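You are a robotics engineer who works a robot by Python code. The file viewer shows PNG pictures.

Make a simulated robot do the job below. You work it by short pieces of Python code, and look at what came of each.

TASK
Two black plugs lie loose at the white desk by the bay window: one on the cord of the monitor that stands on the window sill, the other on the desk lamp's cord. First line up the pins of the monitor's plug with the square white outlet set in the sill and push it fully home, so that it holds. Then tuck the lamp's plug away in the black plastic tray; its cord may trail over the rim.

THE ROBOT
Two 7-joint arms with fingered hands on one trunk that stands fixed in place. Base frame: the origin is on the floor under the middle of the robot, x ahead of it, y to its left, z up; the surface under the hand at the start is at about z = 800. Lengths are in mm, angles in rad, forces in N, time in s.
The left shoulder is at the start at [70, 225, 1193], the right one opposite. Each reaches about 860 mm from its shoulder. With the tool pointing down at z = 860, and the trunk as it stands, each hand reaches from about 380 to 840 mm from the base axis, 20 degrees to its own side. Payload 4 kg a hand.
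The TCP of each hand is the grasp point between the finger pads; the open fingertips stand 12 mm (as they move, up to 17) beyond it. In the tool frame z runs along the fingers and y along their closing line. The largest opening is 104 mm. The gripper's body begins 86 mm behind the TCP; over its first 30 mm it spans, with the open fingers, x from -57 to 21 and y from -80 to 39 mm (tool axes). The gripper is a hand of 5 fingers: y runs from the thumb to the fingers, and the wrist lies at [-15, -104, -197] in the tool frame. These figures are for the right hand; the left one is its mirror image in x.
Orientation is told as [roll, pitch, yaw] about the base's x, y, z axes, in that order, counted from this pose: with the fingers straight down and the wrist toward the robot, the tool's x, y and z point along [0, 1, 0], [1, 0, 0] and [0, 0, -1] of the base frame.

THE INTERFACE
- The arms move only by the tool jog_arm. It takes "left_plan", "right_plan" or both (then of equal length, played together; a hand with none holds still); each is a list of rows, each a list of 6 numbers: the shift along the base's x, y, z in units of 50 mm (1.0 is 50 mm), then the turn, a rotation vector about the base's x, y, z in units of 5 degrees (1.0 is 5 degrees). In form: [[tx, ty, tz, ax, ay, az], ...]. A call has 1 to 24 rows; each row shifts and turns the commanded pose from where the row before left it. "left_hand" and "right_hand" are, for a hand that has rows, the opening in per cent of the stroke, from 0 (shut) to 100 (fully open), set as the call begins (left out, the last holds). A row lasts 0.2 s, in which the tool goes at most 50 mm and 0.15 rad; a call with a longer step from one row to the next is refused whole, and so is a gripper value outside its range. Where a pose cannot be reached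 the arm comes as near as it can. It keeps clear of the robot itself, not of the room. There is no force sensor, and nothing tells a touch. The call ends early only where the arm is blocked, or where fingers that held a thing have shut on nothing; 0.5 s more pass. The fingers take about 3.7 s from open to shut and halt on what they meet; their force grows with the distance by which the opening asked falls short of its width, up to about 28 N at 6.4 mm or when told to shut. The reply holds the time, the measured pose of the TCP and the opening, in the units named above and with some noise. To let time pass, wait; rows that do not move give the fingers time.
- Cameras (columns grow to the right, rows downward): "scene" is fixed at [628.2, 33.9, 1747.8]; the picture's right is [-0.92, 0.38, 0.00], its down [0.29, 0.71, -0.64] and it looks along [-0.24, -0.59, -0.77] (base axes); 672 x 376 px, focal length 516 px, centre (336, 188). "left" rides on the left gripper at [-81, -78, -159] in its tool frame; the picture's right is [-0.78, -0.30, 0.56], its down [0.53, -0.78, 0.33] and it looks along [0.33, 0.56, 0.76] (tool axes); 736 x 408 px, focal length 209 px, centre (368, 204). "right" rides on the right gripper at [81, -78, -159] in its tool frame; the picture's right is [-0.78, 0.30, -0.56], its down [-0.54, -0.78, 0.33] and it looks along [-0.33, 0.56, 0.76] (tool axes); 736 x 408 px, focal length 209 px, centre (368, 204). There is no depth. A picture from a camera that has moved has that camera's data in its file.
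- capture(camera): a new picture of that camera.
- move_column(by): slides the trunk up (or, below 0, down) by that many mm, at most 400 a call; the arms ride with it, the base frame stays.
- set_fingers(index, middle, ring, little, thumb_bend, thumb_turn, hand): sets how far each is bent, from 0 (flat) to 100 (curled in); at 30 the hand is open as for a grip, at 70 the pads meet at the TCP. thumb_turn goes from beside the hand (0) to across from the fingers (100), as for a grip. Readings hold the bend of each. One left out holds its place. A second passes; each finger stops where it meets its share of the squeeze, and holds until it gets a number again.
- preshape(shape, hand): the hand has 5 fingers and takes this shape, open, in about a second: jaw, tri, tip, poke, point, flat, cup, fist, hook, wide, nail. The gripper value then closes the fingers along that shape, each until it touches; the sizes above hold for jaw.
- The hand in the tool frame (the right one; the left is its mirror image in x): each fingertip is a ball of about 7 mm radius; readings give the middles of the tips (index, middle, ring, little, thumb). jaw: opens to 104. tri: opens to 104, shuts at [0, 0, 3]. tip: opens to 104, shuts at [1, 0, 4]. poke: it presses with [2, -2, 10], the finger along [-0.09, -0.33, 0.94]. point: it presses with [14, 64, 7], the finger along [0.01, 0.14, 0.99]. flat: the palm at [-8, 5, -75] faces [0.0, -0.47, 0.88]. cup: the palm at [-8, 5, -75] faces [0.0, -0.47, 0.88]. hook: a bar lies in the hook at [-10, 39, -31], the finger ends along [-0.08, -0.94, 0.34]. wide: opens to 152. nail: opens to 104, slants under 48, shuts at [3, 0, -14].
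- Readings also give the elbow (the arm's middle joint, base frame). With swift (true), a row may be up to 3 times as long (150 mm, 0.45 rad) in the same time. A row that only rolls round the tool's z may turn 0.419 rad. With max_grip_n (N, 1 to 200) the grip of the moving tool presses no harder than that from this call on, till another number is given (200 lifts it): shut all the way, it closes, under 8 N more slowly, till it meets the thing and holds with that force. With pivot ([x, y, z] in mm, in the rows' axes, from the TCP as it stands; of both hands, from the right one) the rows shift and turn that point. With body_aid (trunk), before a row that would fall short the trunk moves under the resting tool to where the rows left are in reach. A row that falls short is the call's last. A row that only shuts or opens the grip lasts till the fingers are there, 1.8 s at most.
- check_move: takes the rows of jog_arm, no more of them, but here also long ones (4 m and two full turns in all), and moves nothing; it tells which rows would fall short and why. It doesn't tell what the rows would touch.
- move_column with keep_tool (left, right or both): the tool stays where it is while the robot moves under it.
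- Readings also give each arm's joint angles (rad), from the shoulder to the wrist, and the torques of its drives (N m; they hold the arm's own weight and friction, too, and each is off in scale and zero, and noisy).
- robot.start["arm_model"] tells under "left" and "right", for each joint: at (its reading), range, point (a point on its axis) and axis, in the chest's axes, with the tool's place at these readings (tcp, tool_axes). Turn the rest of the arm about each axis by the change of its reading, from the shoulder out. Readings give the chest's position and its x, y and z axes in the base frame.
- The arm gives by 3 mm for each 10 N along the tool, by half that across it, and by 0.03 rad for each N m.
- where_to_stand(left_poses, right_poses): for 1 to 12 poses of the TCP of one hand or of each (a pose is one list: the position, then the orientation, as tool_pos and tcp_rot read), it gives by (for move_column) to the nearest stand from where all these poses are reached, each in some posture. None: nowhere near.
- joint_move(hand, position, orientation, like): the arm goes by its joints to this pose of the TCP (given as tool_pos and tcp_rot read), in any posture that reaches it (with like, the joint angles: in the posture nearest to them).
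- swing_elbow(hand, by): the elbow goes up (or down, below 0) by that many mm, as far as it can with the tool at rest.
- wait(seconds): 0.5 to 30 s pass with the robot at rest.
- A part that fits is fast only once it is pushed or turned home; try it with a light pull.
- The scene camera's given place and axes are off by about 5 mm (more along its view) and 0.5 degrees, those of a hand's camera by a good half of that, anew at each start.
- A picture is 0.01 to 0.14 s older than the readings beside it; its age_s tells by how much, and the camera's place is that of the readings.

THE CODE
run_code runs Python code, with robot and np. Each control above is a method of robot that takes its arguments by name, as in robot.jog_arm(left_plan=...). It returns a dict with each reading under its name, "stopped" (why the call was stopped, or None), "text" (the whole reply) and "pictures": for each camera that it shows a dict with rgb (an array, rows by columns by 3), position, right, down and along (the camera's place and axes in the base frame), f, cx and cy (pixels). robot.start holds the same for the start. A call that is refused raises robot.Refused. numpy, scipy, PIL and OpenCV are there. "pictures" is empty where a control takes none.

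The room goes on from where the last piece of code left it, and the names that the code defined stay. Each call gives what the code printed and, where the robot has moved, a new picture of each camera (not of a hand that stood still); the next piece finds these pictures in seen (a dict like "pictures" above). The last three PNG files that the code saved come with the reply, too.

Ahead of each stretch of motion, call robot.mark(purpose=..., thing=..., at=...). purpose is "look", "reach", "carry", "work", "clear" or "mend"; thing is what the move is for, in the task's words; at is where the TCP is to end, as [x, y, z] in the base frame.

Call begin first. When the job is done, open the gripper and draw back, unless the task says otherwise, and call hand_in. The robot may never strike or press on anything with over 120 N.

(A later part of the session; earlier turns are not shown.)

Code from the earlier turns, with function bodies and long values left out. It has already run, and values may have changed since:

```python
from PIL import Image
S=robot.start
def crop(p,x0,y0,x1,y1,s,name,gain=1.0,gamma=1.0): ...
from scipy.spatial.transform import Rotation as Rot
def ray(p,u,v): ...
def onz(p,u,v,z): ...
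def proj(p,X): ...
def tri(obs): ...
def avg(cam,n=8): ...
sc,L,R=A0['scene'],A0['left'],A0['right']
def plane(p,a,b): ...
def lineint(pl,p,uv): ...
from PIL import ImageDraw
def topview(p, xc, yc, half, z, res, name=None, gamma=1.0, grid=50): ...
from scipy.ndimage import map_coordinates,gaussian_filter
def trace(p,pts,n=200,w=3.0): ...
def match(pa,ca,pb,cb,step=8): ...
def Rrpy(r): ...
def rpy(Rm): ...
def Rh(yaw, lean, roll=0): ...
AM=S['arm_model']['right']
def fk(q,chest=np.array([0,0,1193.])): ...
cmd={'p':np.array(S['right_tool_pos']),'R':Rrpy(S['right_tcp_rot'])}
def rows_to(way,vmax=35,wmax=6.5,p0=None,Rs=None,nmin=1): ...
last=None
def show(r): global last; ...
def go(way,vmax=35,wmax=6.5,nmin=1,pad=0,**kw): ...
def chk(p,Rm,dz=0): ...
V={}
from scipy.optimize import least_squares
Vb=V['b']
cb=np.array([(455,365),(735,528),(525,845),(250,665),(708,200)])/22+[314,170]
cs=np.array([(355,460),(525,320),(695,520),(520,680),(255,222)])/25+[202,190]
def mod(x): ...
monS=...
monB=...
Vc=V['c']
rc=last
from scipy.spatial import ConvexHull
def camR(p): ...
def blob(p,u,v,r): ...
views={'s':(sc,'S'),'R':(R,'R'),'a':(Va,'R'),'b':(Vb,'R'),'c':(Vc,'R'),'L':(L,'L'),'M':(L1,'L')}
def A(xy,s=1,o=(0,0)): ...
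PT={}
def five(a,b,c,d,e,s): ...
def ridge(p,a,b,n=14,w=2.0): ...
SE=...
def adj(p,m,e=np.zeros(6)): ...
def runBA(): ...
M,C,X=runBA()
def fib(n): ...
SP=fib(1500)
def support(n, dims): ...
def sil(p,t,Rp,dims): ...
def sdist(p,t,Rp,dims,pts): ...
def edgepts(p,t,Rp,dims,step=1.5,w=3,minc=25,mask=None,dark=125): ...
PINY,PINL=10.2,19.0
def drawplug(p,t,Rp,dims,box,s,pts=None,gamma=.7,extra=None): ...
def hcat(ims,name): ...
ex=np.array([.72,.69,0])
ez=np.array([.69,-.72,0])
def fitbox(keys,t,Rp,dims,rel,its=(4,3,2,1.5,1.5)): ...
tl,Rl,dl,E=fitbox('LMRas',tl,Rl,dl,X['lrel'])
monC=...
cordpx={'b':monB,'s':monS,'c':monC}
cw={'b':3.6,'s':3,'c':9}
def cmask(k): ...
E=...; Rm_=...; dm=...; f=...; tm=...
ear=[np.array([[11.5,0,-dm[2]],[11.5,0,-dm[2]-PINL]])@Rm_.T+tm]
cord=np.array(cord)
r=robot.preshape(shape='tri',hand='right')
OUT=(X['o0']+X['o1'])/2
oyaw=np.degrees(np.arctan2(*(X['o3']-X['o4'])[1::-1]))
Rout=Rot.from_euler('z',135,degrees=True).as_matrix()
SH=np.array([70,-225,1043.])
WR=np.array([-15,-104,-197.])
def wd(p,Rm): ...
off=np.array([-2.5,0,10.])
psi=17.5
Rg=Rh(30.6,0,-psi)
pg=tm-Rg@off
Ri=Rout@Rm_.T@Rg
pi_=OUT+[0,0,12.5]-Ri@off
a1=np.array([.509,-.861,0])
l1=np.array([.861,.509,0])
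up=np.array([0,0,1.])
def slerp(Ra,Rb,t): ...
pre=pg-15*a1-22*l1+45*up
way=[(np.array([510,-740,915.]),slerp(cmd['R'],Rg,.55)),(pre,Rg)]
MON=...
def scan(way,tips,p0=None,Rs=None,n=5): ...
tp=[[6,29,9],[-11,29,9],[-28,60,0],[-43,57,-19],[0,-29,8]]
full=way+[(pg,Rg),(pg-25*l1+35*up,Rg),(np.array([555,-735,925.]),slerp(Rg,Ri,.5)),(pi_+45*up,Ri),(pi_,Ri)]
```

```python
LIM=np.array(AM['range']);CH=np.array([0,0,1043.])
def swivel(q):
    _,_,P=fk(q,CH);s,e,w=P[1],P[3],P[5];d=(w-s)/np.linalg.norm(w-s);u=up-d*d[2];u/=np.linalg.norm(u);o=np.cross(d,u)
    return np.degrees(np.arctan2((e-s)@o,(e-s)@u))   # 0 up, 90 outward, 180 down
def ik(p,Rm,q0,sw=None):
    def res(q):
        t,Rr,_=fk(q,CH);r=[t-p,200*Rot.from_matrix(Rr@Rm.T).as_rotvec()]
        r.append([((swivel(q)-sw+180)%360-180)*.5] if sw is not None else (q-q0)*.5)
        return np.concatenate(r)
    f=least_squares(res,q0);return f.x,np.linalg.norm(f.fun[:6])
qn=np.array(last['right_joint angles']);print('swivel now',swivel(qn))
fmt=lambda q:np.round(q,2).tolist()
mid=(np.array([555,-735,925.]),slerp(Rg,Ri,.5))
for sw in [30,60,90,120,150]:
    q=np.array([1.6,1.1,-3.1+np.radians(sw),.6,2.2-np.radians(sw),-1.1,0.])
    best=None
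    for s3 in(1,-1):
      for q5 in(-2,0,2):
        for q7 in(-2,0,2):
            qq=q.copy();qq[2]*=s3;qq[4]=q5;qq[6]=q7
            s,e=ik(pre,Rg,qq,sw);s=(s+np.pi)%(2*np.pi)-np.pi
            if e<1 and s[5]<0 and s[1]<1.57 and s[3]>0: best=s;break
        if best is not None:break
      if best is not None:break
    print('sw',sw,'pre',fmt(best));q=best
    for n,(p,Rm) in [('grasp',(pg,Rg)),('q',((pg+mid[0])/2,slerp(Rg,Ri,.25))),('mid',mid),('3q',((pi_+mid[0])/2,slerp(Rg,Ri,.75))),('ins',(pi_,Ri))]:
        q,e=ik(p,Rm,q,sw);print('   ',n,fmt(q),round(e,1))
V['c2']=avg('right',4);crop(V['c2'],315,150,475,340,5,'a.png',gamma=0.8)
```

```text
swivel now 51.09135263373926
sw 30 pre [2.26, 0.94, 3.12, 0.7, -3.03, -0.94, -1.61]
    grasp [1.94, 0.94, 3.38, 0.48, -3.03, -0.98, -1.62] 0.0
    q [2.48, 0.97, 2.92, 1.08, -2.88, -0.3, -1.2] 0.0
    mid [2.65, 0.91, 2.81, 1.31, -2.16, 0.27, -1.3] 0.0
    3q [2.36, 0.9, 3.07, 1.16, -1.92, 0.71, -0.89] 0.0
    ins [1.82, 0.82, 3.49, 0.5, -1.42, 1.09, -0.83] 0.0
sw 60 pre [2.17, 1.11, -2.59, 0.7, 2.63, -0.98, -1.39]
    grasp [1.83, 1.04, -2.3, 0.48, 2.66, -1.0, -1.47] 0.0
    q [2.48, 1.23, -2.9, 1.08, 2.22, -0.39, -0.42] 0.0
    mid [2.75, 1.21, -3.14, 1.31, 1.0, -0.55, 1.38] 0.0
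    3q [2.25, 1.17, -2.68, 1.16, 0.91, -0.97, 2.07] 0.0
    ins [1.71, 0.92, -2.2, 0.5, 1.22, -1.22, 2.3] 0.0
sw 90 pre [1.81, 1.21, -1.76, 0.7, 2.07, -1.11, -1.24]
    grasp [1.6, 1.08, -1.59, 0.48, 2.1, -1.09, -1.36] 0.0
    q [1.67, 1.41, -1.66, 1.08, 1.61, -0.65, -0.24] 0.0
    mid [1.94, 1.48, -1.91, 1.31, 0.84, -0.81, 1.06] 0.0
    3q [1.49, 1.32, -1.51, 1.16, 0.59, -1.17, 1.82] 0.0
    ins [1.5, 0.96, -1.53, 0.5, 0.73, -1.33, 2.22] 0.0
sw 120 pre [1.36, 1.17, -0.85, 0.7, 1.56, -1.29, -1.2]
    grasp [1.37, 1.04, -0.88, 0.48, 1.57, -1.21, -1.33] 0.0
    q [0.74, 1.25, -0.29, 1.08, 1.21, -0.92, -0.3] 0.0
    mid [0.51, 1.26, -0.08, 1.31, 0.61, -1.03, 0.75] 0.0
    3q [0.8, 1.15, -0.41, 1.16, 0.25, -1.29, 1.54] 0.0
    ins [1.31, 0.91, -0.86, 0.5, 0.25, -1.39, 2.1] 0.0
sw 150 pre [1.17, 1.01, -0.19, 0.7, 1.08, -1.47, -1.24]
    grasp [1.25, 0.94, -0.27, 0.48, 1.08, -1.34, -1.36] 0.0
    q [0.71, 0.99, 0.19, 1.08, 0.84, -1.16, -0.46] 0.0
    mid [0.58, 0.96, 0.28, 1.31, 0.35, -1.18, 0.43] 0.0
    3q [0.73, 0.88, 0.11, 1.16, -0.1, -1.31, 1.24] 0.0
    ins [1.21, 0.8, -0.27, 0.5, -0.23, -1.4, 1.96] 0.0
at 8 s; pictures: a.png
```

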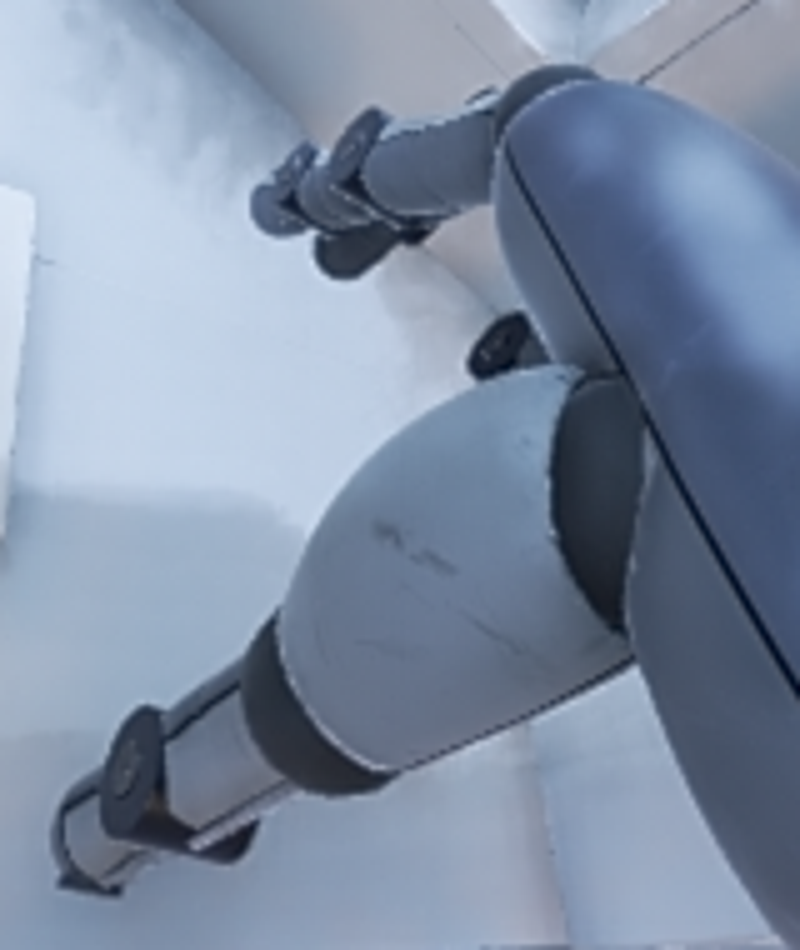

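```python
tipsnow=np.array(last['right_fingertips'])
def simjm(q0,q1,verbose=False):
    p0=fk(q0,CH)[0];p1=fk(q1,CH)[0];dev=0;low=1e9;ang=0;Ra=fk(q0,CH)[1];Rb=fk(q1,CH)[1];wall=1e9
    for t in np.linspace(0,1,21):
        p,Rm,P=fk(q0+t*(q1-q0),CH);T=tipsnow@Rm.T+p
        dev=max(dev,np.linalg.norm(p-(p0+t*(p1-p0))));low=min(low,T[:,2].min()-7)
        ang=max(ang,np.degrees(Rot.from_matrix(Rm@slerp(Ra,Rb,t).T).magnitude()))
        wall=min(wall,((np.r_[T,[P[5]]][:,:2]-[340,-859])@[.707,.707]).min())
        if verbose and round(t*20)%2==0: print(round(t,2),p,'wrist',P[5],'elbow',P[3],'low',round(T[:,2].min()-7),np.degrees(rpy(Rm)))
    return round(dev),round(low),round(ang),round(wall)
cands={}
for pt,fr in [((500,-720,930),.5),((520,-700,940),.8),((480,-660,950),.6),((530,-690,930),1.),((450,-720,950),.5)]:
    for sw in [80,90,100,110,120,130]:
        q,e=ik(np.array(pt,float),slerp(cmd['R'],Rg,fr),np.array([1.2,1.3,-1.,1.1,1.5,-1,-.4]),sw)
        cands[(pt,sw)]=q
        print(pt,fr,sw,fmt(q),simjm(qn,q))
```

```text
(500, -720, 930) 0.5 80 [0.01, 1.77, -0.09, 1.27, 1.62, -0.76, -0.03] (12, 860, 4, 103)
(500, -720, 930) 0.5 90 [0.03, 1.67, 0.04, 1.27, 1.48, -0.86, -0.03] (18, 860, 5, 103)
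(500, -720, 930) 0.5 100 [1.55, 1.56, -1.33, 1.27, 1.35, -0.97, -0.06] (114, 860, 12, 26)
(500, -720, 930) 0.5 110 [-2.75, 1.67, 3.11, 1.27, 1.23, -1.07, -0.09] (172, 784, 16, 103)
(500, -720, 930) 0.5 120 [0.41, 1.37, 0.09, 1.27, 1.11, -1.17, -0.13] (50, 860, 7, 86)
(500, -720, 930) 0.5 130 [0.46, 1.27, 0.18, 1.27, 1.0, -1.26, -0.19] (55, 860, 7, 82)
(520, -700, 940) 0.8 80 [2.72, 1.34, -2.79, 1.06, 2.07, -0.89, -0.81] (194, 749, 25, -25)
(520, -700, 940) 0.8 90 [2.49, 1.41, -2.41, 1.06, 1.9, -0.97, -0.77] (182, 786, 23, -21)
(520, -700, 940) 0.8 100 [1.93, 1.45, -1.71, 1.06, 1.73, -1.06, -0.74] (157, 831, 20, -2)
(520, -700, 940) 0.8 110 [1.28, 1.43, -0.91, 1.06, 1.58, -1.15, -0.73] (122, 860, 17, 31)
(520, -700, 940) 0.8 120 [0.97, 1.36, -0.45, 1.06, 1.44, -1.24, -0.74] (105, 860, 16, 47)
(520, -700, 940) 0.8 130 [0.86, 1.28, -0.19, 1.06, 1.29, -1.33, -0.76] (100, 860, 15, 52)
(480, -660, 950) 0.6 80 [0.43, 1.84, -0.45, 1.51, 1.64, -0.79, -0.06] (12, 860, 5, 103)
(480, -660, 950) 0.6 90 [0.68, 1.74, -0.57, 1.51, 1.52, -0.91, -0.06] (32, 860, 7, 102)
(480, -660, 950) 0.6 100 [1.37, 1.66, -1.12, 1.51, 1.4, -1.03, -0.08] (77, 860, 11, 69)
(480, -660, 950) 0.6 110 [2.63, 1.68, -2.25, 1.51, 1.29, -1.15, -0.11] (155, 860, 17, -3)
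(480, -660, 950) 0.6 120 [3.14, 1.77, -2.62, 1.51, 1.18, -1.27, -0.15] (199, 847, 21, -41)
(480, -660, 950) 0.6 130 [3.36, 1.87, -2.7, 1.51, 1.07, -1.38, -0.21] (238, 839, 23, -72)
(530, -690, 930) 1.0 80 [2.33, 1.29, -2.42, 0.87, 2.25, -1.07, -1.25] (211, 739, 29, -30)
(530, -690, 930) 1.0 90 [2.11, 1.33, -2.05, 0.87, 2.07, -1.14, -1.2] (196, 770, 28, -23)
(530, -690, 930) 1.0 100 [1.81, 1.35, -1.59, 0.87, 1.9, -1.2, -1.17] (179, 800, 26, -12)
(530, -690, 930) 1.0 110 [1.5, 1.34, -1.13, 0.87, 1.74, -1.28, -1.15] (162, 822, 24, 2)
(530, -690, 930) 1.0 120 [1.27, 1.29, -0.75, 0.87, 1.58, -1.35, -1.14] (150, 834, 23, 13)
(530, -690, 930) 1.0 130 [1.14, 1.24, -0.46, 0.87, 1.42, -1.43, -1.15] (143, 840, 22, 19)
(450, -720, 950) 0.5 80 [0.56, 1.85, -0.61, 1.4, 1.66, -0.77, -0.06] (21, 860, 4, 101)
(450, -720, 950) 0.5 90 [0.85, 1.77, -0.76, 1.4, 1.53, -0.89, -0.05] (41, 860, 6, 83)
(450, -720, 950) 0.5 100 [1.4, 1.7, -1.17, 1.4, 1.41, -1.0, -0.07] (78, 860, 9, 48)
(450, -720, 950) 0.5 110 [2.27, 1.7, -1.89, 1.4, 1.29, -1.12, -0.1] (133, 860, 14, -5)
(450, -720, 950) 0.5 120 [-0.27, 1.38, 0.79, 1.4, 1.17, -1.23, -0.14] (41, 855, 8, 103)
(450, -720, 950) 0.5 130 [3.19, 1.84, -2.52, 1.4, 1.06, -1.33, -0.19] (218, 860, 20, -79)
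at 8 s; pictures: none, as the robot has not moved
```

```python
q1=cands[((500,-720,930),120)];print(simjm(qn,q1,True))
Rmid=slerp(cmd['R'],Rg,.5)
r=robot.joint_move(hand='right',position=[500,-720,930],orientation=[float(a) for a in rpy(Rmid)],like=[float(a) for a in q1])
cmd['p']=np.array([500,-720,930.]);cmd['R']=Rmid;show(r)
V['d']=avg('right',8);V['d']['r']=r
full=[(pre,Rg),(pg,Rg),(pg-25*l1+35*up,Rg),mid,(pi_+45*up,Ri),(pi_,Ri)]
print(robot.check_move(right_plan=rows_to(full,100,15))['text'])
Cd=adj(V['d'],M['R']);u,v=proj(Cd,tm).astype(int);print(u,v)
drawplug(Cd,tm,Rm_,dm,(u-50,v-50,u+70,v+50),9).save('a.png')
```

```text
0.0 [ 485.7 -818.5  879.7] wrist [ 408.2 -703.7 1055.4] elbow [ 161.9 -529.9 1130.9] low 860 [ -0.1 -10.2 -62.1]
0.1 [ 471.3 -818.   883.3] wrist [ 394.3 -708.1 1062.4] elbow [ 142.7 -536.8 1124.6] low 865 [ -1.5  -8.9 -59.2]
0.2 [ 460.4 -814.6  885. ] wrist [ 382.8 -710.4 1067.1] elbow [ 125.8 -542.6 1115.1] low 868 [ -2.7  -7.6 -55.8]
0.3 [ 453.5 -808.7  885.6] wrist [ 373.8 -710.8 1070.3] elbow [ 111.7 -547.2 1102.8] low 870 [ -3.6  -6.5 -52. ]
0.4 [ 450.6 -800.5  886.1] wrist [ 367.6 -709.3 1072.7] elbow [ 100.8 -550.8 1088.3] low 871 [ -4.3  -5.6 -47.7]
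0.5 [ 451.4 -790.4  887.3] wrist [ 364.1 -705.9 1075.1] elbow [  93.5 -553.2 1072.2] low 873 [ -5.   -5.1 -43.1]
0.6 [ 455.9 -778.6  890.1] wrist [ 363.2 -700.6 1078.2] elbow [  89.9 -554.5 1055.2] low 876 [ -5.6  -4.9 -38. ]
0.7 [ 463.6 -765.5  895.2] wrist [ 364.5 -693.7 1082.5] elbow [  90.3 -554.7 1037.9] low 881 [ -6.4  -5.3 -32.6]
0.8 [ 473.9 -751.2  903.2] wrist [ 367.7 -685.1 1088.7] elbow [  94.4 -553.7 1021. ] low 888 [ -7.5  -6.  -27. ]
0.9 [ 486.3 -736.   914.7] wrist [ 372.2 -675.  1097.3] elbow [ 102.4 -551.6 1005.3] low 898 [ -8.9  -7.2 -21.1]
1.0 [ 500. -720.  930.] wrist [ 377.5 -663.5 1108.5] elbow [ 113.7 -548.3  991.4] low 912 [-11.   -8.7 -15.1]
(50, 860, 7, 86)
t 10.9 stopped None pos [499.7, -719.1, 931.0] rot [-0.197, -0.152, -0.259] gap 102.3
 err [-0.3  0.9  1. ] [-0.32, 0.09, 0.17] chest [-0.7, -0.4, 1043.9] elbow [114.5, -546.9, 994.4]
 bend [31.0, 30.0, 95.0, 96.0, 30.0, 97.0] tips [[8.5, 57.7, 3.4], [-9.2, 59.6, 3.9], [-25.3, -6.6, -54.2], [-37.2, -7.9, -60.5], [0.4, -59.4, 2.2]]
 q [0.405, 1.363, 0.101, 1.271, 1.105, -1.176, -0.138] tau [5.67, 15.78, 7.6, 2.96, -0.19, 0.87, 0.12]
every row is in reach
right fingertips at the last pose, as now bent (base frame): [[522.0, -843.0, 864.0], [511.0, -833.0, 854.0], [525.0, -754.0, 894.0], [517.0, -744.0, 893.0], [599.0, -754.0, 860.0]]
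302 174
at 11 s; pictures: scene, right, a.png
```

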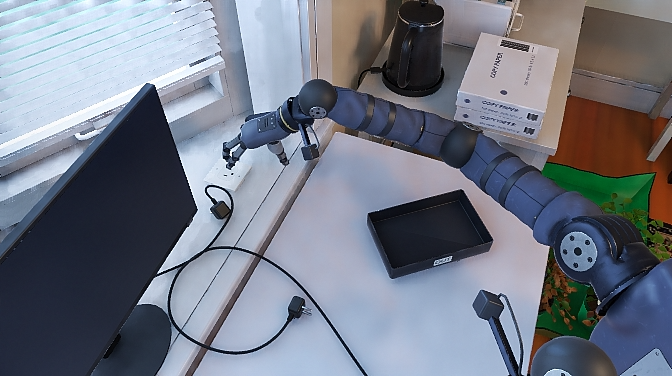

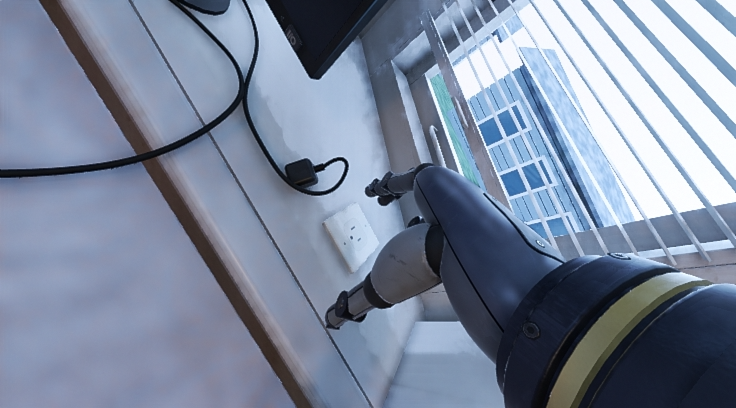

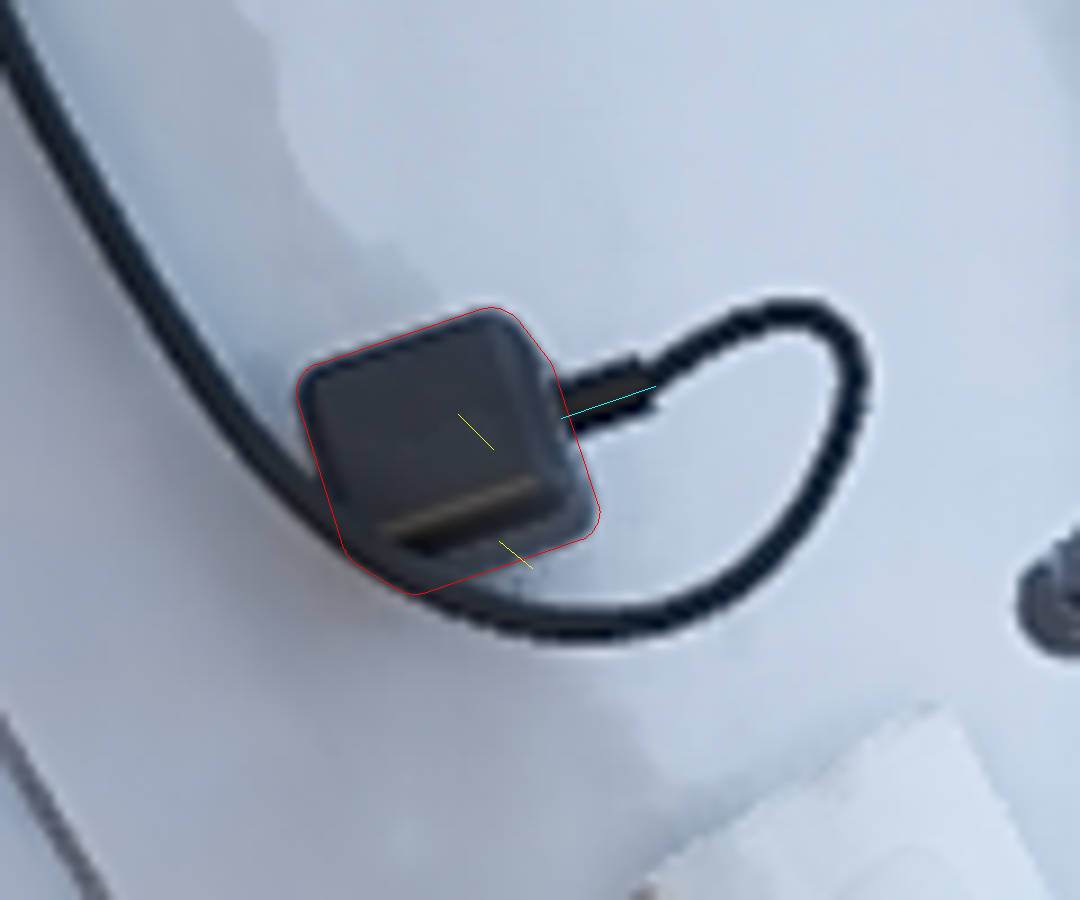

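```python
Vd=V['d'];views['d']=(Vd,'R')
pr=proj(Cd,np.array([X['o%d'%i] for i in range(5)]))
for i,rr in enumerate([4,4,3.2,2.5,2.5]):
    b=blob(Vd,*pr[i],rr);print(i,b-pr[i]);PT['o%d'%i]['d']=(b,.25)
PT['rel']['d']=(A((650,382),9,(252,124)),.5)
PT['seamend']['d']=(A((374,408)),4)
SE['d']=ridge(Vd,(136,12),(310,303),w=2.5)
PT['mon'].pop('a');
M,C,X=runBA()
monD=trace(Vd,[(252+x/9,124+y/9) for x,y in [(660,375),(720,335),(800,313),(850,360),(830,470),(740,585),(600,626),(450,603),(320,515),(210,380),(100,200),(10,30)]]+[(245,95),(253,55)],150,2.5)
cordpx['d']=monD
# 3D spline through all four views
from scipy.interpolate import CubicSpline
K0=np.array([X['rel'],cord[2],cord[4],cord[6],cord[8],cord[10],[576,-702,860],[580,-686,853],[592,-668,845],[612,-648,838],[640,-625,835]])
def res(x):
    K=x.reshape(-1,3);Q=CubicSpline(np.arange(len(K)),K)(np.linspace(0,len(K)-1,60));r=[]
    for k in 'bcds':
        uv=proj(C[k],Q);c=cordpx[k];j=np.linalg.norm(uv[:,None]-c[None],axis=2).argmin(1)
        tn=np.gradient(c,axis=0);tn/=np.linalg.norm(tn,axis=1)[:,None]
        e=(uv-c[j]);e=e[:,0]*tn[j,1]-e[:,1]*tn[j,0]
        if k=='c': e=e*(np.arange(60)<42)/2
        r.append(e)
    r+=[(np.diff(K,3,axis=0)/6).ravel(),(K[0]-X['rel']),((K-K0)/10).ravel()]
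    return np.concatenate(r)
K=least_squares(res,K0.ravel(),loss='soft_l1').x.reshape(-1,3)
cord=CubicSpline(np.arange(len(K)),K)(np.linspace(0,len(K)-1,31))
for c in cord: print(c,Rm_.T@(c-tm))
crop(Vd,270,20,350,100,10,'a.png',gamma=.4);crop(Vb,270,80,350,160,10,'b.png',gamma=.4)
```

```text
0 [-0.3  0.1]
1 [ 0.  -0.1]
2 [-0.1 -0.1]
3 [ 0.1 -0. ]
4 [-0.2  0.1]
{'S': [-3.26, -0.43, 7.34, -0.23, 0.08, 0.16], 'R': [2.83, -0.19, 5.79, -0.06, 0.03, 0.23], 'L': [-0.3, 0.13, 0.1, 0.13, 0.01, -0.09]} sd [4.4, 3.88, 4.1, 0.19, 0.23, 0.25, 2.03, 1.31, 2.34, 0.15, 0.14, 0.2, 2.16, 1.94, 2.76, 0.24, 0.21, 0.21, 1.84, 3.19, 0.19] seam [-600.9  827.2   44.9] cost 17.681093914800215
o0 [ 565.6 -791.3  839.1] [1.2 1.4 3.3] {'c': [0.0, 0.0], 's': [-0.0, 0.1], 'd': [0.0, -0.1]}
o1 [ 551.  -805.2  839.5] [1.1 1.5 3.3] {'c': [-0.0, -0.0], 's': [0.1, -0.0], 'd': [-0.0, 0.1]}
o2 [ 549.8 -789.8  838.8] [1.1 1.3 3.2] {'c': [-0.0, -0.0], 's': [0.1, 0.0], 'd': [0.0, 0.1]}
o3 [ 537.  -777.1  839.2] [1.  1.2 3.1] {'c': [0.0, -0.0], 's': [-0.2, -0.2], 'b': [0.1, 0.1], 'd': [-0.1, -0.0]}
o4 [ 578.5 -818.5  839.6] [1.3 1.6 3.3] {'c': [0.0, 0.0], 's': [-0.0, 0.1], 'd': [0.0, -0.0]}
rel [ 611.4 -703.8  874.8] [1.2 1.1 3. ] {'c': [0.1, 0.2], 'b': [0.3, -0.5], 's': [0.2, 0.6], 'd': [-0.1, 0.0]}
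B [ 591.8 -691.9  868.4] [1.3 1.2 3.2] {'c': [-0.0, -1.3], 'b': [-0.2, 0.3], 's': [0.3, -0.2]}
rail [ 494.2 -951.2 1027.3] [1.5 3.2 2.8] {'c': [-0.1, -0.2], 'b': [0.3, 1.1], 's': [-0.6, 0.0]}
rail2 [ 492.9 -953.2 1006.3] [ 1.7 13.4  3. ] {'c': [0.2, 0.1], 'b': [-0.4, -0.1]}
hand [ 733.1 -986.3  934.8] [4.9 7.1 3.6] {'c': [-0.3, 0.2], 'b': [0.4, -0.4]}
glass [  567.3 -1039.7   956. ] [ 2.4 13.4  3.9] {'c': [-0.1, 0.1], 'b': [0.2, -0.1]}
seamend [ 341.4 -858.3  828.8] [2.8 3.6 5. ] {'c': [-1.5, -0.2], 's': [0.6, -0.7], 'a': [0.3, -1.5], 'd': [4.3, 9.7]}
lrel [ 546.6 -406.8  817.2] [1.6 1.3 3.6] {'M': [-0.2, 0.1], 'L': [-0.0, -0.1], 'R': [0.0, 0.0], 'a': [-0.0, 0.0], 's': [0.1, -0.6]}
lpb [ 515.6 -418.2  828.4] [1.5 1.4 3.6] {'M': [0.0, -0.1], 'L': [0.1, 0.0], 'R': [-0.2, 0.0], 'a': [-0.3, -0.0], 's': [-0.3, -0.1]}
lpt [ 501.6 -404.3  807.8] [1.5 1.3 3.8] {'M': [0.2, 0.2], 'L': [0.0, -0.1], 'R': [-0.1, -0.2], 'a': [0.3, -0.0], 's': [-0.0, 0.4]}
mon [ 645.5 -635.7  937.6] [2.5 4.4 4.9] {'b': [0.0, -0.0], 's': [-0.0, 0.2]}
mont [ 645.9 -637.3 1245.1] [2.6 3.4 3.2] {'s': [0.0, -0.2], 'R': [-0.3, -0.1]}
tray [ 310.1 -560.8  842.6] [1.5 4.9 8.3] {'s': [0.4, 1.0], 'a': [0.4, 0.2], 'R': [0.3, -0.1]}
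[ 611.9 -703.7  875.2] [30.   0.5  1.5]
[ 615.7 -706.8  882.2] [38.3  2.2  2.4]
[ 618.  -709.8  887.7] [45.   2.6  3.1]
[ 619.  -712.7  892. ] [50.2  2.   3.5]
[ 618.9 -715.4  895. ] [53.9  0.6  3.6]
[ 617.7 -717.8  896.8] [56.3 -1.7  3.6]
[ 615.7 -720.   897.5] [57.4 -4.5  3.4]
[ 613.  -721.9  897.2] [57.3 -7.8  3. ]
[ 609.7 -723.3  895.9] [ 56.1 -11.3   2.5]
[ 605.9 -724.3  893.9] [ 53.8 -15.1   2. ]
[ 601.7 -724.8  891.1] [ 50.6 -19.    1.5]
[ 597.3 -724.8  887.9] [ 46.7 -22.8   1.3]
[ 592.8 -724.   884.6] [ 42.3 -26.3   1.4]
[ 588.4 -722.6  881.6] [ 37.7 -29.3   2.1]
[ 584.4 -720.4  878.6] [ 32.9 -31.7   3.2]
[ 580.8 -717.6  875.8] [ 28.  -33.4   4.7]
[ 577.8 -714.   873.1] [ 23.  -34.2   6.5]
[ 575.5 -709.9  870.4] [ 17.9 -34.    8.4]
[ 573.9 -705.2  867.6] [ 12.7 -33.   10.3]
[ 573.3 -700.2  864.8] [  7.5 -31.   12.1]
[ 573.6 -694.7  861.8] [  2.4 -27.9  13.7]
[ 575.1 -688.8  858.7] [ -2.8 -23.7  15.1]
[ 577.8 -682.6  855.4] [ -7.8 -18.3  16.1]
[ 581.7 -676.1  852.2] [-12.6 -11.6  16.9]
[ 586.8 -669.3  849.1] [-17.1  -3.7  17.5]
[ 593.1 -662.3  846.4] [-21.    5.3  18. ]
[ 600.5 -655.   844. ] [-24.4  15.4  18.4]
[ 609.  -647.4  841.8] [-27.5  26.6  18.8]
[ 618.6 -639.5  839.9] [-30.3  38.8  19.1]
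[ 629.2 -631.2  838. ] [-32.8  52.1  19.3]
[ 640.7 -622.5  836.2] [-35.2  66.5  19.5]
at 11 s; pictures: a.png, b.png
```

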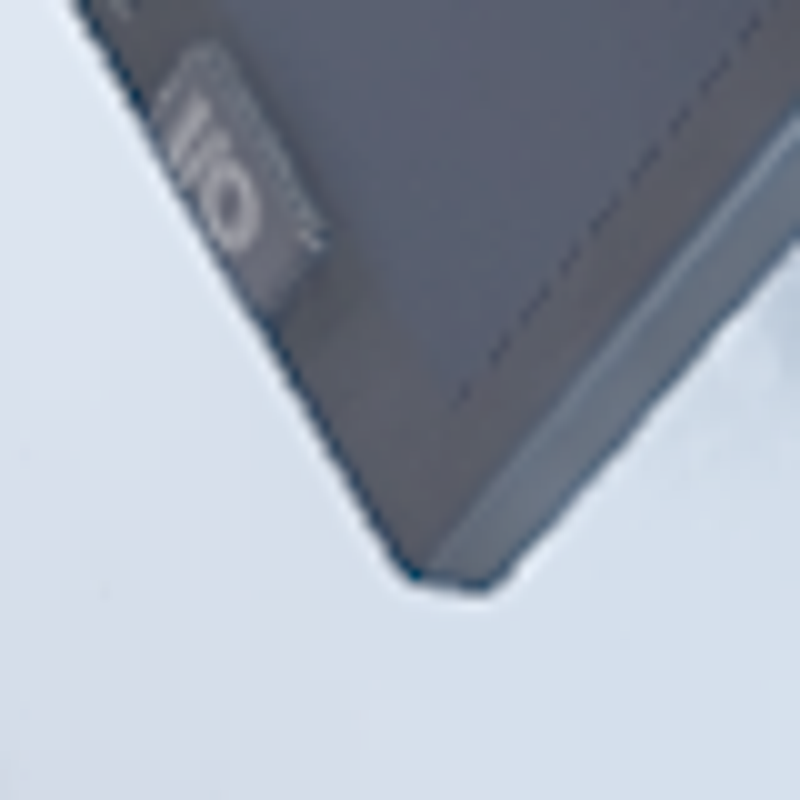

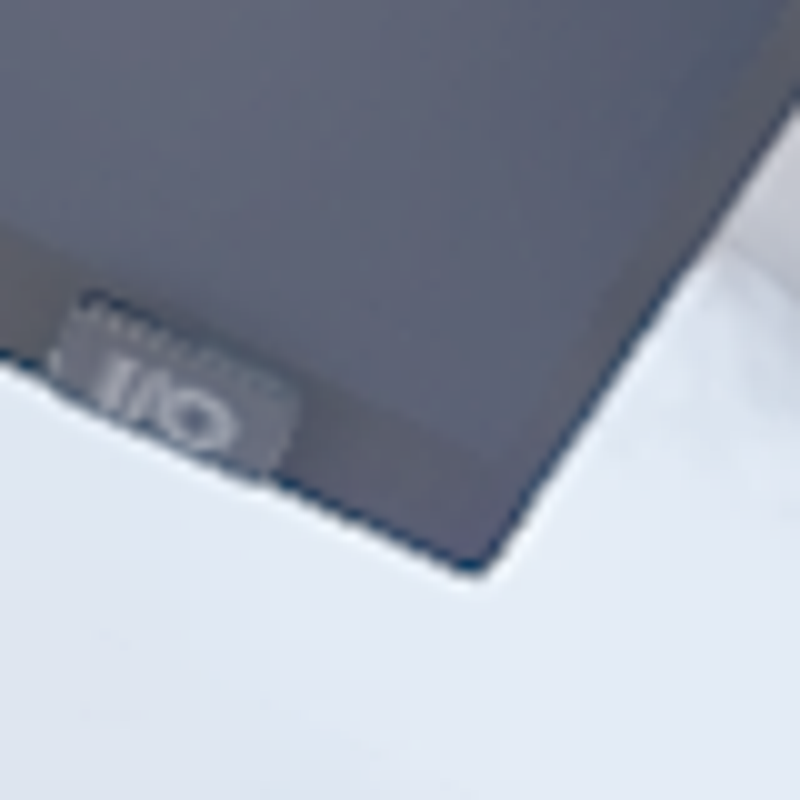

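```python
PT['seamend'].pop('d');PT['mon']['d']=(A((311.5,78)),.6);PT['mon']['b']=(A((317.6,137.9)),.6)
print(tri([(C['d'],311.5,78),(C['b'],317.6,137.9)]),onz(C['d'],319,79.5,938))
tm=tm+[-.1,-.3,-.3]
psi=17.5;Rg=Rh(30.6,0,-psi);off=np.array([-1.,0,10.]);pg=tm-Rg@off
pre=pg-4*a1-14*l1+42*up
print(pg,pre,wd(pg,Rg),wd(pre,Rg))
r=go([(pre,Rg)],nmin=11,right_hand=37)
V['e']=avg('right',8);V['e']['r']=r
Ce=adj(V['e'],M['R']);u,v=proj(Ce,tm).astype(int);print(u,v)
def tipsw(r): return np.array(r['right_fingertips'])@Rrpy(r['right_tcp_rot']).T+np.array(r['right_tool_pos'])
def circ(c,p,rad=7):
    d=c-p['position'];d/=np.linalg.norm(d);a=np.cross(d,[.3,.5,.8]);a/=np.linalg.norm(a);b=np.cross(d,a)
    t=np.linspace(0,2*np.pi,30)[:,None];return c+rad*(np.cos(t)*a+np.sin(t)*b)
drawplug(Ce,tm,Rm_,dm,(290,180,420,310),8,extra=[circ(c,Ce) for c in tipsw(r)[[0,1,4]]]).save('a.png')
s_=adj(avg('scene',4),M['S']);drawplug(s_,tm,Rm_,dm,(150,110,310,250),7,extra=[circ(c,s_) for c in tipsw(r)[[0,1,4]]]).save('b.png')
```

```text
(array([ 647.1, -637.3,  935.5]), [0.5, 0.5]) [ 651.1 -644.3  938. ]
[ 600.2 -685.3  860.1] [ 586.1 -689.   902.1] 632.3531162299082 627.9826005948636
t 13.7 stopped None pos [586.4, -690.4, 902.7] rot [-0.307, -0.005, 0.53] gap 38.5
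 err [ 0.3 -1.4  0.6] [0.07, -0.29, -0.23] chest [-1.0, -0.6, 1043.9] elbow [255.6, -499.3, 1013.7]
 bend [55.0, 56.0, 95.0, 96.0, 55.0, 100.0] tips [[7.3, 25.5, 4.3], [-9.4, 25.6, 2.4], [-25.3, -6.6, -54.2], [-35.4, -8.1, -61.0], [0.0, -27.2, 3.1]]
 q [1.302, 0.995, -0.326, 0.55, 1.108, -1.41, -1.306] tau [11.05, 3.57, 3.18, 5.83, 0.5, 0.55, 0.1]
334 237
at 14 s; pictures: scene, right, a.png, b.png
```

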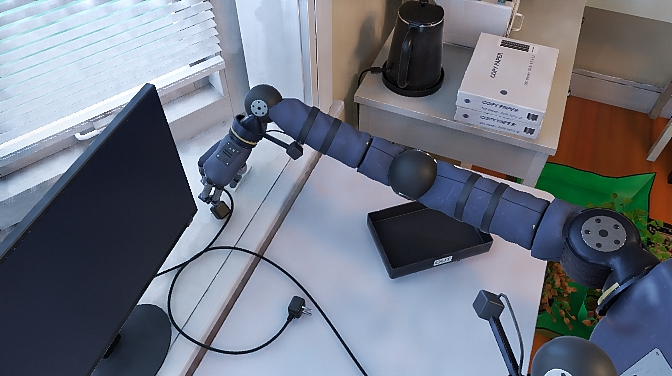

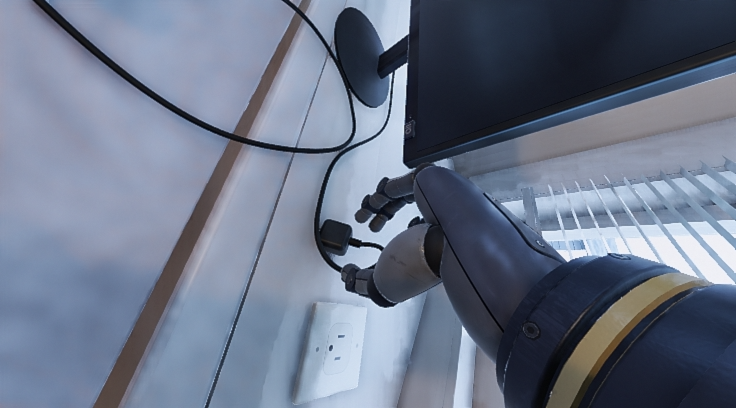

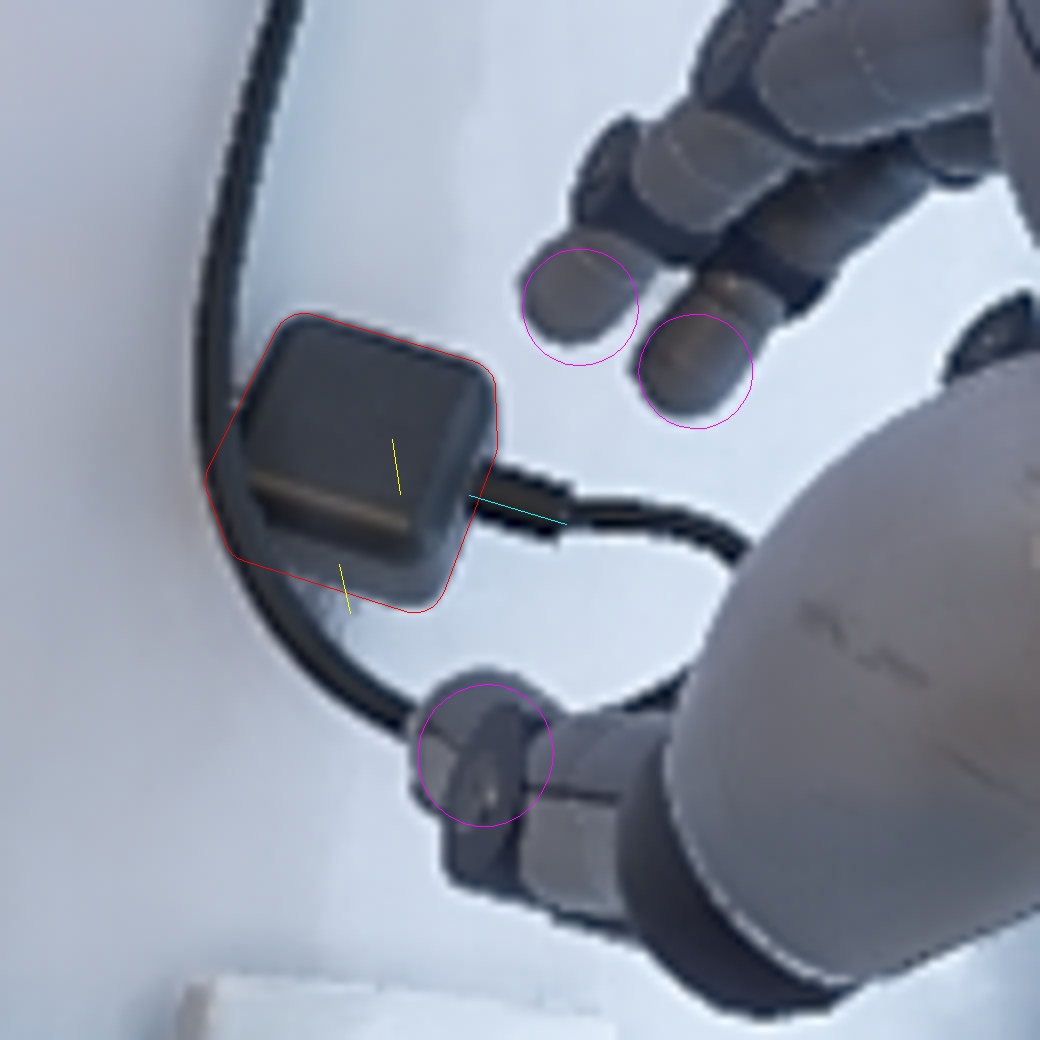

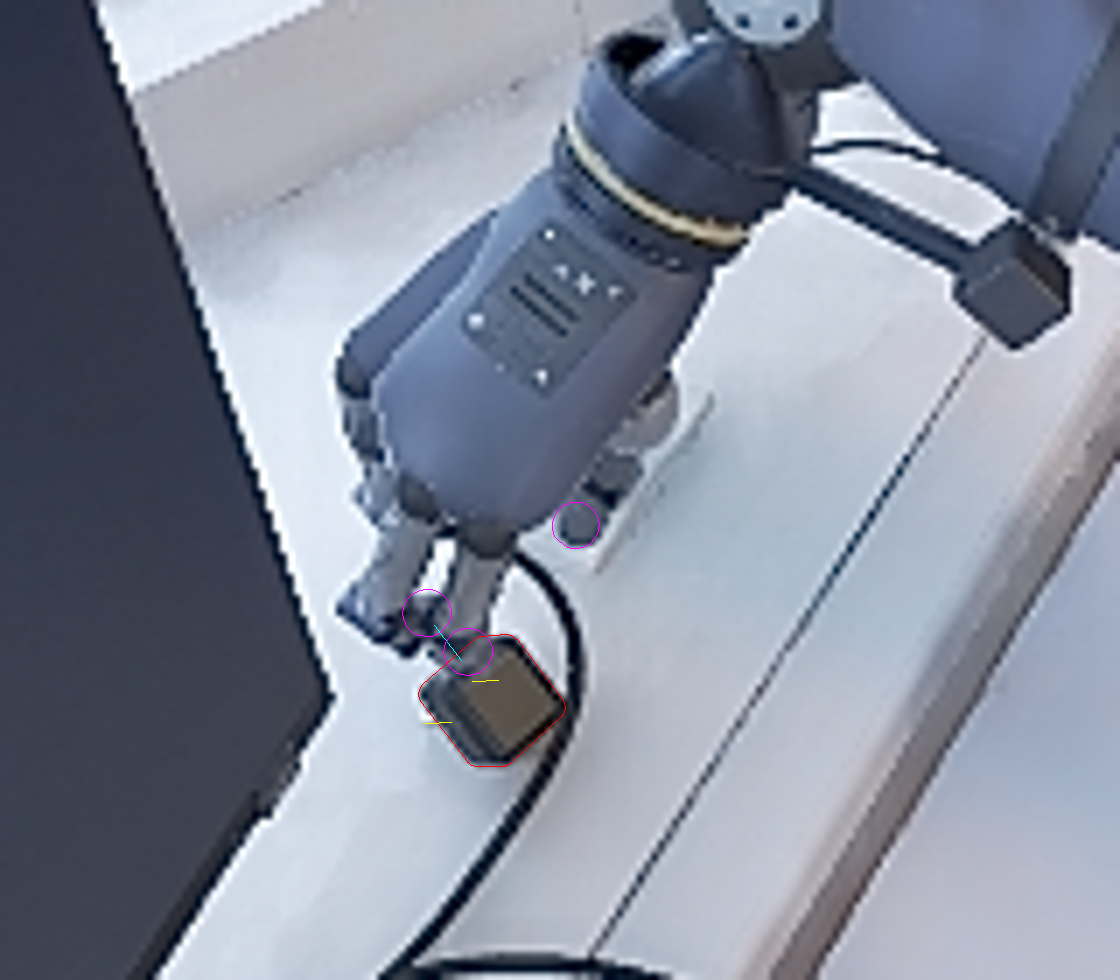

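```python
def addview(k,radii,feats=range(5)):
    views[k]=(V[k],'R');c=adj(V[k],M['R'])
    for i in feats:
        pr=proj(c,X['o%d'%i]);b=blob(V[k],*pr,radii[i]);print(i,pr,b-pr);PT['o%d'%i][k]=(b,.3)
addview('e',[7,7,5.5,4,4])
PT['rel']['e']=(A((565,513),8,(290,180)),.5)
SE['e']=ridge(V['e'],(290,165),(210,400),w=3)
import io,contextlib
def quiet(f,*a,**k):
    b=io.StringIO()
    with contextlib.redirect_stdout(b): o=f(*a,**k)
    return o,b.getvalue()
(M,C,X),txt=quiet(runBA);print('\n'.join(txt.split('\n')[:7]))
cordpx['e']=proj(C['e'],CubicSpline(np.arange(len(K)),K)(np.linspace(0,len(K)-1,200)));cw.update(d=3.6,e=4.5)
for w in (1.5,1.2):
    E={k:edgepts(C[k],tm,Rm_,dm,1.2 if k!='c' else 3,w*(2.5 if k=='c' else .8),mask=cmask(k),dark=160) for k in 'bcdes'}
    def res(x):
        Rn=Rot.from_rotvec(np.radians(x[3:6])).as_matrix()@Rm_;d=np.r_[x[6:10],x[9]]
        r=[sdist(C[k],x[:3],Rn,d,E[k])/.5 for k in 'bcdes']
        q=Rn.T@(X['rel']-x[:3]);r.append([q[1]/.5,(x[9]-4.2)/.5])
        return np.concatenate(r)
    f=least_squares(res,np.r_[tm,0,0,0,dm[:4]],loss='cauchy')
    tm=f.x[:3];Rm_=Rot.from_rotvec(np.radians(f.x[3:6])).as_matrix()@Rm_;dm=np.r_[f.x[6:10],f.x[9]]
print(tm,Rot.from_matrix(Rm_).as_euler('ZYX',degrees=True),dm,Rm_.T@(X['rel']-tm))
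Rg=Rh(30.6,0,-17.8);off=np.array([-1.2,-1.0,4.4]);pg=tm-Rg@off;print(pg,wd(pg,Rg))
r=go([(pg+27*up,Rg),(pg+14*up,Rg)],vmax=7)
def look(k,t,Rp,box=(290,180,420,310),s=8):
    V[k]=avg('right',8);V[k]['r']=last;V[k]['sc']=avg('scene',3);c=adj(V[k],M['R'])
    drawplug(c,t,Rp,dm,box,s,extra=[circ(x,c) for x in tipsw(last)[[0,1,4]]]).save('a.png')
look('f',tm,Rm_)
```

```text
0 [341.2 337.3] [-0.2 -0.9]
1 [337.5 359.6] [-0.1 -1.1]
2 [330.8 349.1] [ 0.  -1.2]
3 [317.3 350.6] [ 0.1 -1.1]
4 [357.2 346.5] [-0.2 -0.9]
{'S': [-3.97, -0.5, 6.35, -0.24, 0.11, 0.08], 'R': [2.56, -0.8, 5.18, -0.12, 0.03, 0.14], 'L': [-0.6, 0.47, 0.09, 0.13, 0.01, -0.11]} sd [4.46, 3.87, 3.8, 0.19, 0.23, 0.23, 1.92, 1.05, 2.17, 0.13, 0.12, 0.17, 2.14, 1.92, 2.73, 0.23, 0.21, 0.21, 1.4, 3.09, 0.17] seam [-600.4  827.6   44.9] cost 17.831230982551684
o0 [ 566.1 -791.3  838.4] [0.9 1.1 3.1] {'c': [0.0, 0.0], 's': [-0.1, 0.1], 'd': [-0.0, -0.0], 'e': [0.1, -0.0]}
o1 [ 551.4 -805.2  838.9] [0.9 1.3 3.2] {'c': [-0.0, -0.0], 's': [0.1, -0.0], 'd': [-0.1, 0.1], 'e': [0.1, -0.0]}
o2 [ 550.2 -789.7  838.4] [0.9 1.1 3.1] {'c': [-0.1, -0.0], 's': [0.1, 0.0], 'd': [-0.0, 0.1], 'e': [0.0, 0.1]}
o3 [ 537.4 -776.9  839. ] [0.8 0.9 3. ] {'c': [-0.0, 0.0], 's': [-0.1, -0.2], 'b': [-0.0, 0.1], 'd': [-0.1, -0.0], 'e': [0.0, 0.1]}
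o4 [ 579.  -818.5  839.2] [1.  1.4 3.2] {'c': [0.0, 0.0], 's': [-0.0, 0.1], 'd': [0.0, -0.0], 'e': [0.0, -0.1]}
rel [ 611.8 -703.3  874.7] [1.  0.8 2.9] {'c': [0.1, 0.4], 'b': [0.2, -0.4], 's': [0.2, 0.6], 'd': [-0.1, -0.0], 'e': [0.2, 0.1]}
[ 602.6 -688.3  850.7] [-59.3 -50.3  -0.9] [16.3 15.3 12.7  5.   5. ] [29.7  0.2  1.7]
[ 602.2 -685.6  854.6] 632.8470398237962
t 15.4 stopped None pos [601.4, -685.5, 868.8] rot [-0.307, -0.003, 0.532] gap 38.5
 err [-0.8  0.1  0.2] [0.27, -0.04, -0.12] chest [-0.9, -0.2, 1043.9] elbow [264.8, -491.9, 1005.3]
 bend [55.0, 56.0, 95.0, 96.0, 55.0, 100.0] tips [[7.3, 25.5, 4.3], [-9.4, 25.6, 2.4], [-25.3, -6.6, -54.2], [-35.4, -8.1, -61.0], [0.0, -27.2, 3.1]]
 q [1.292, 0.948, -0.323, 0.457, 1.101, -1.335, -1.361] tau [10.31, 3.62, 3.01, 5.81, 0.66, 0.57, 0.26]
at 15 s; pictures: scene, right, a.png
```

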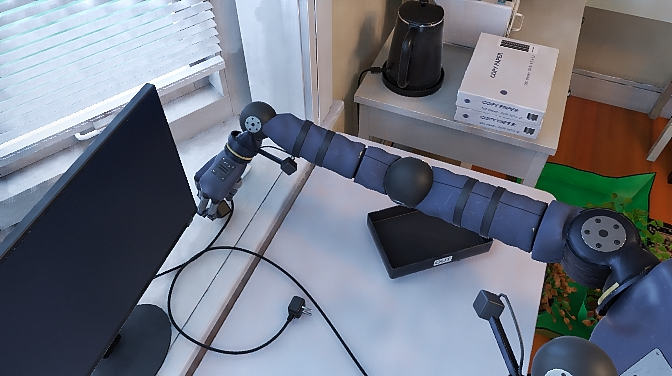

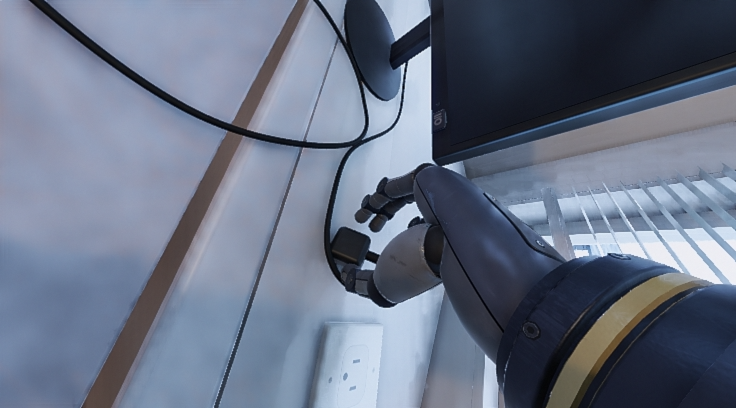

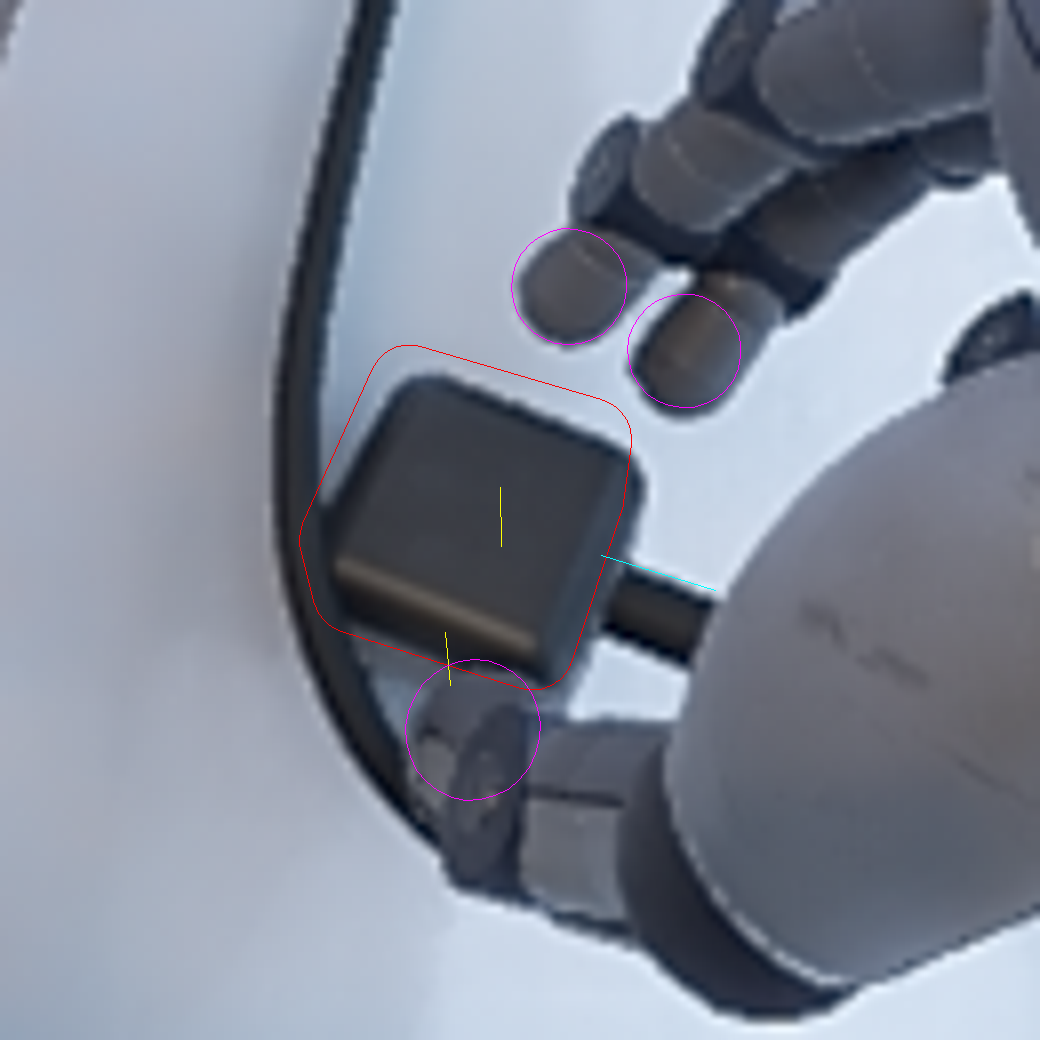

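```python
V['c']['r']=rc
ms=[];mR=[]
for p,rr in [(R,S)]+[(V[k],V[k]['r']) for k in 'cdef']:
    Rt=Rrpy(rr['right_tcp_rot']);ms.append(Rt.T@(p['position']-np.array(rr['right_tool_pos'])));mR.append(Rt.T@camR(p))
MR=Rot.from_matrix(np.array(mR)).mean().as_matrix();MT=np.array([81,-78.2,-159.])
print(np.array(ms),[np.degrees(Rot.from_matrix(m@MR.T).as_rotvec()).round(2).tolist() for m in mR])
def toolof(p):
    Rt=camR(p)@MR.T;return np.array(p['position'])-Rt@MT,Rt
for k in 'cdef':
    rr=V[k]['r'];print(k,toolof(V[k])[0],np.array(rr['right_tool_pos']),fk(rr['right_joint angles'],CH)[0])
def tipsw(k):
    t,Rt=toolof(V[k]);return np.array(V[k]['r']['right_fingertips'])@Rt.T+t
Cf=adj(V['f'],M['R'])
for i,rr in enumerate([8,8,6,4,4]):
    pr=proj(Cf,X['o%d'%i]);print(i,pr,blob(V['f'],*pr,rr)-pr)
Sf=adj(V['f']['sc'],M['S'])
crop(V['f'],322,217,386,281,16,'b.png',gamma=.55)
drawplug(Sf,tm,Rm_,dm,(190,175,250,235),16).save('c.png')
```

```text
[[  80.8  -77.6 -158.6]
 [  81.3  -79.4 -160. ]
 [  80.7  -77.4 -158.8]
 [  82.1  -77.7 -159.1]
 [  79.7  -79.4 -159.2]] [[-0.07, 0.03, 0.03], [-0.06, 0.03, -0.11], [0.1, 0.02, -0.03], [0.02, -0.02, 0.01], [0.02, -0.05, 0.1]]
c [ 485.6 -817.9  880.6] [ 485.6 -819.1  879.8] [ 485.1 -818.   878.9]
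d [ 500.2 -719.5  930.8] [ 499.7 -719.1  931. ] [ 499.5 -719.7  931. ]
e [ 586.2 -689.3  902.5] [ 586.4 -690.4  902.7] [ 585.5 -689.3  902.7]
f [ 600.9 -687.5  869.5] [ 601.4 -685.5  868.8] [ 600.2 -686.1  868.8]
0 [355.7 359.3] [0.7 2. ]
1 [352.1 386.1] [0.7 2.1]
2 [344.6 374.4] [0.5 2.2]
3 [329.9 378. ] [0.2 2. ]
4 [373.  368.3] [0.6 1.8]
at 15 s; pictures: b.png, c.png
```

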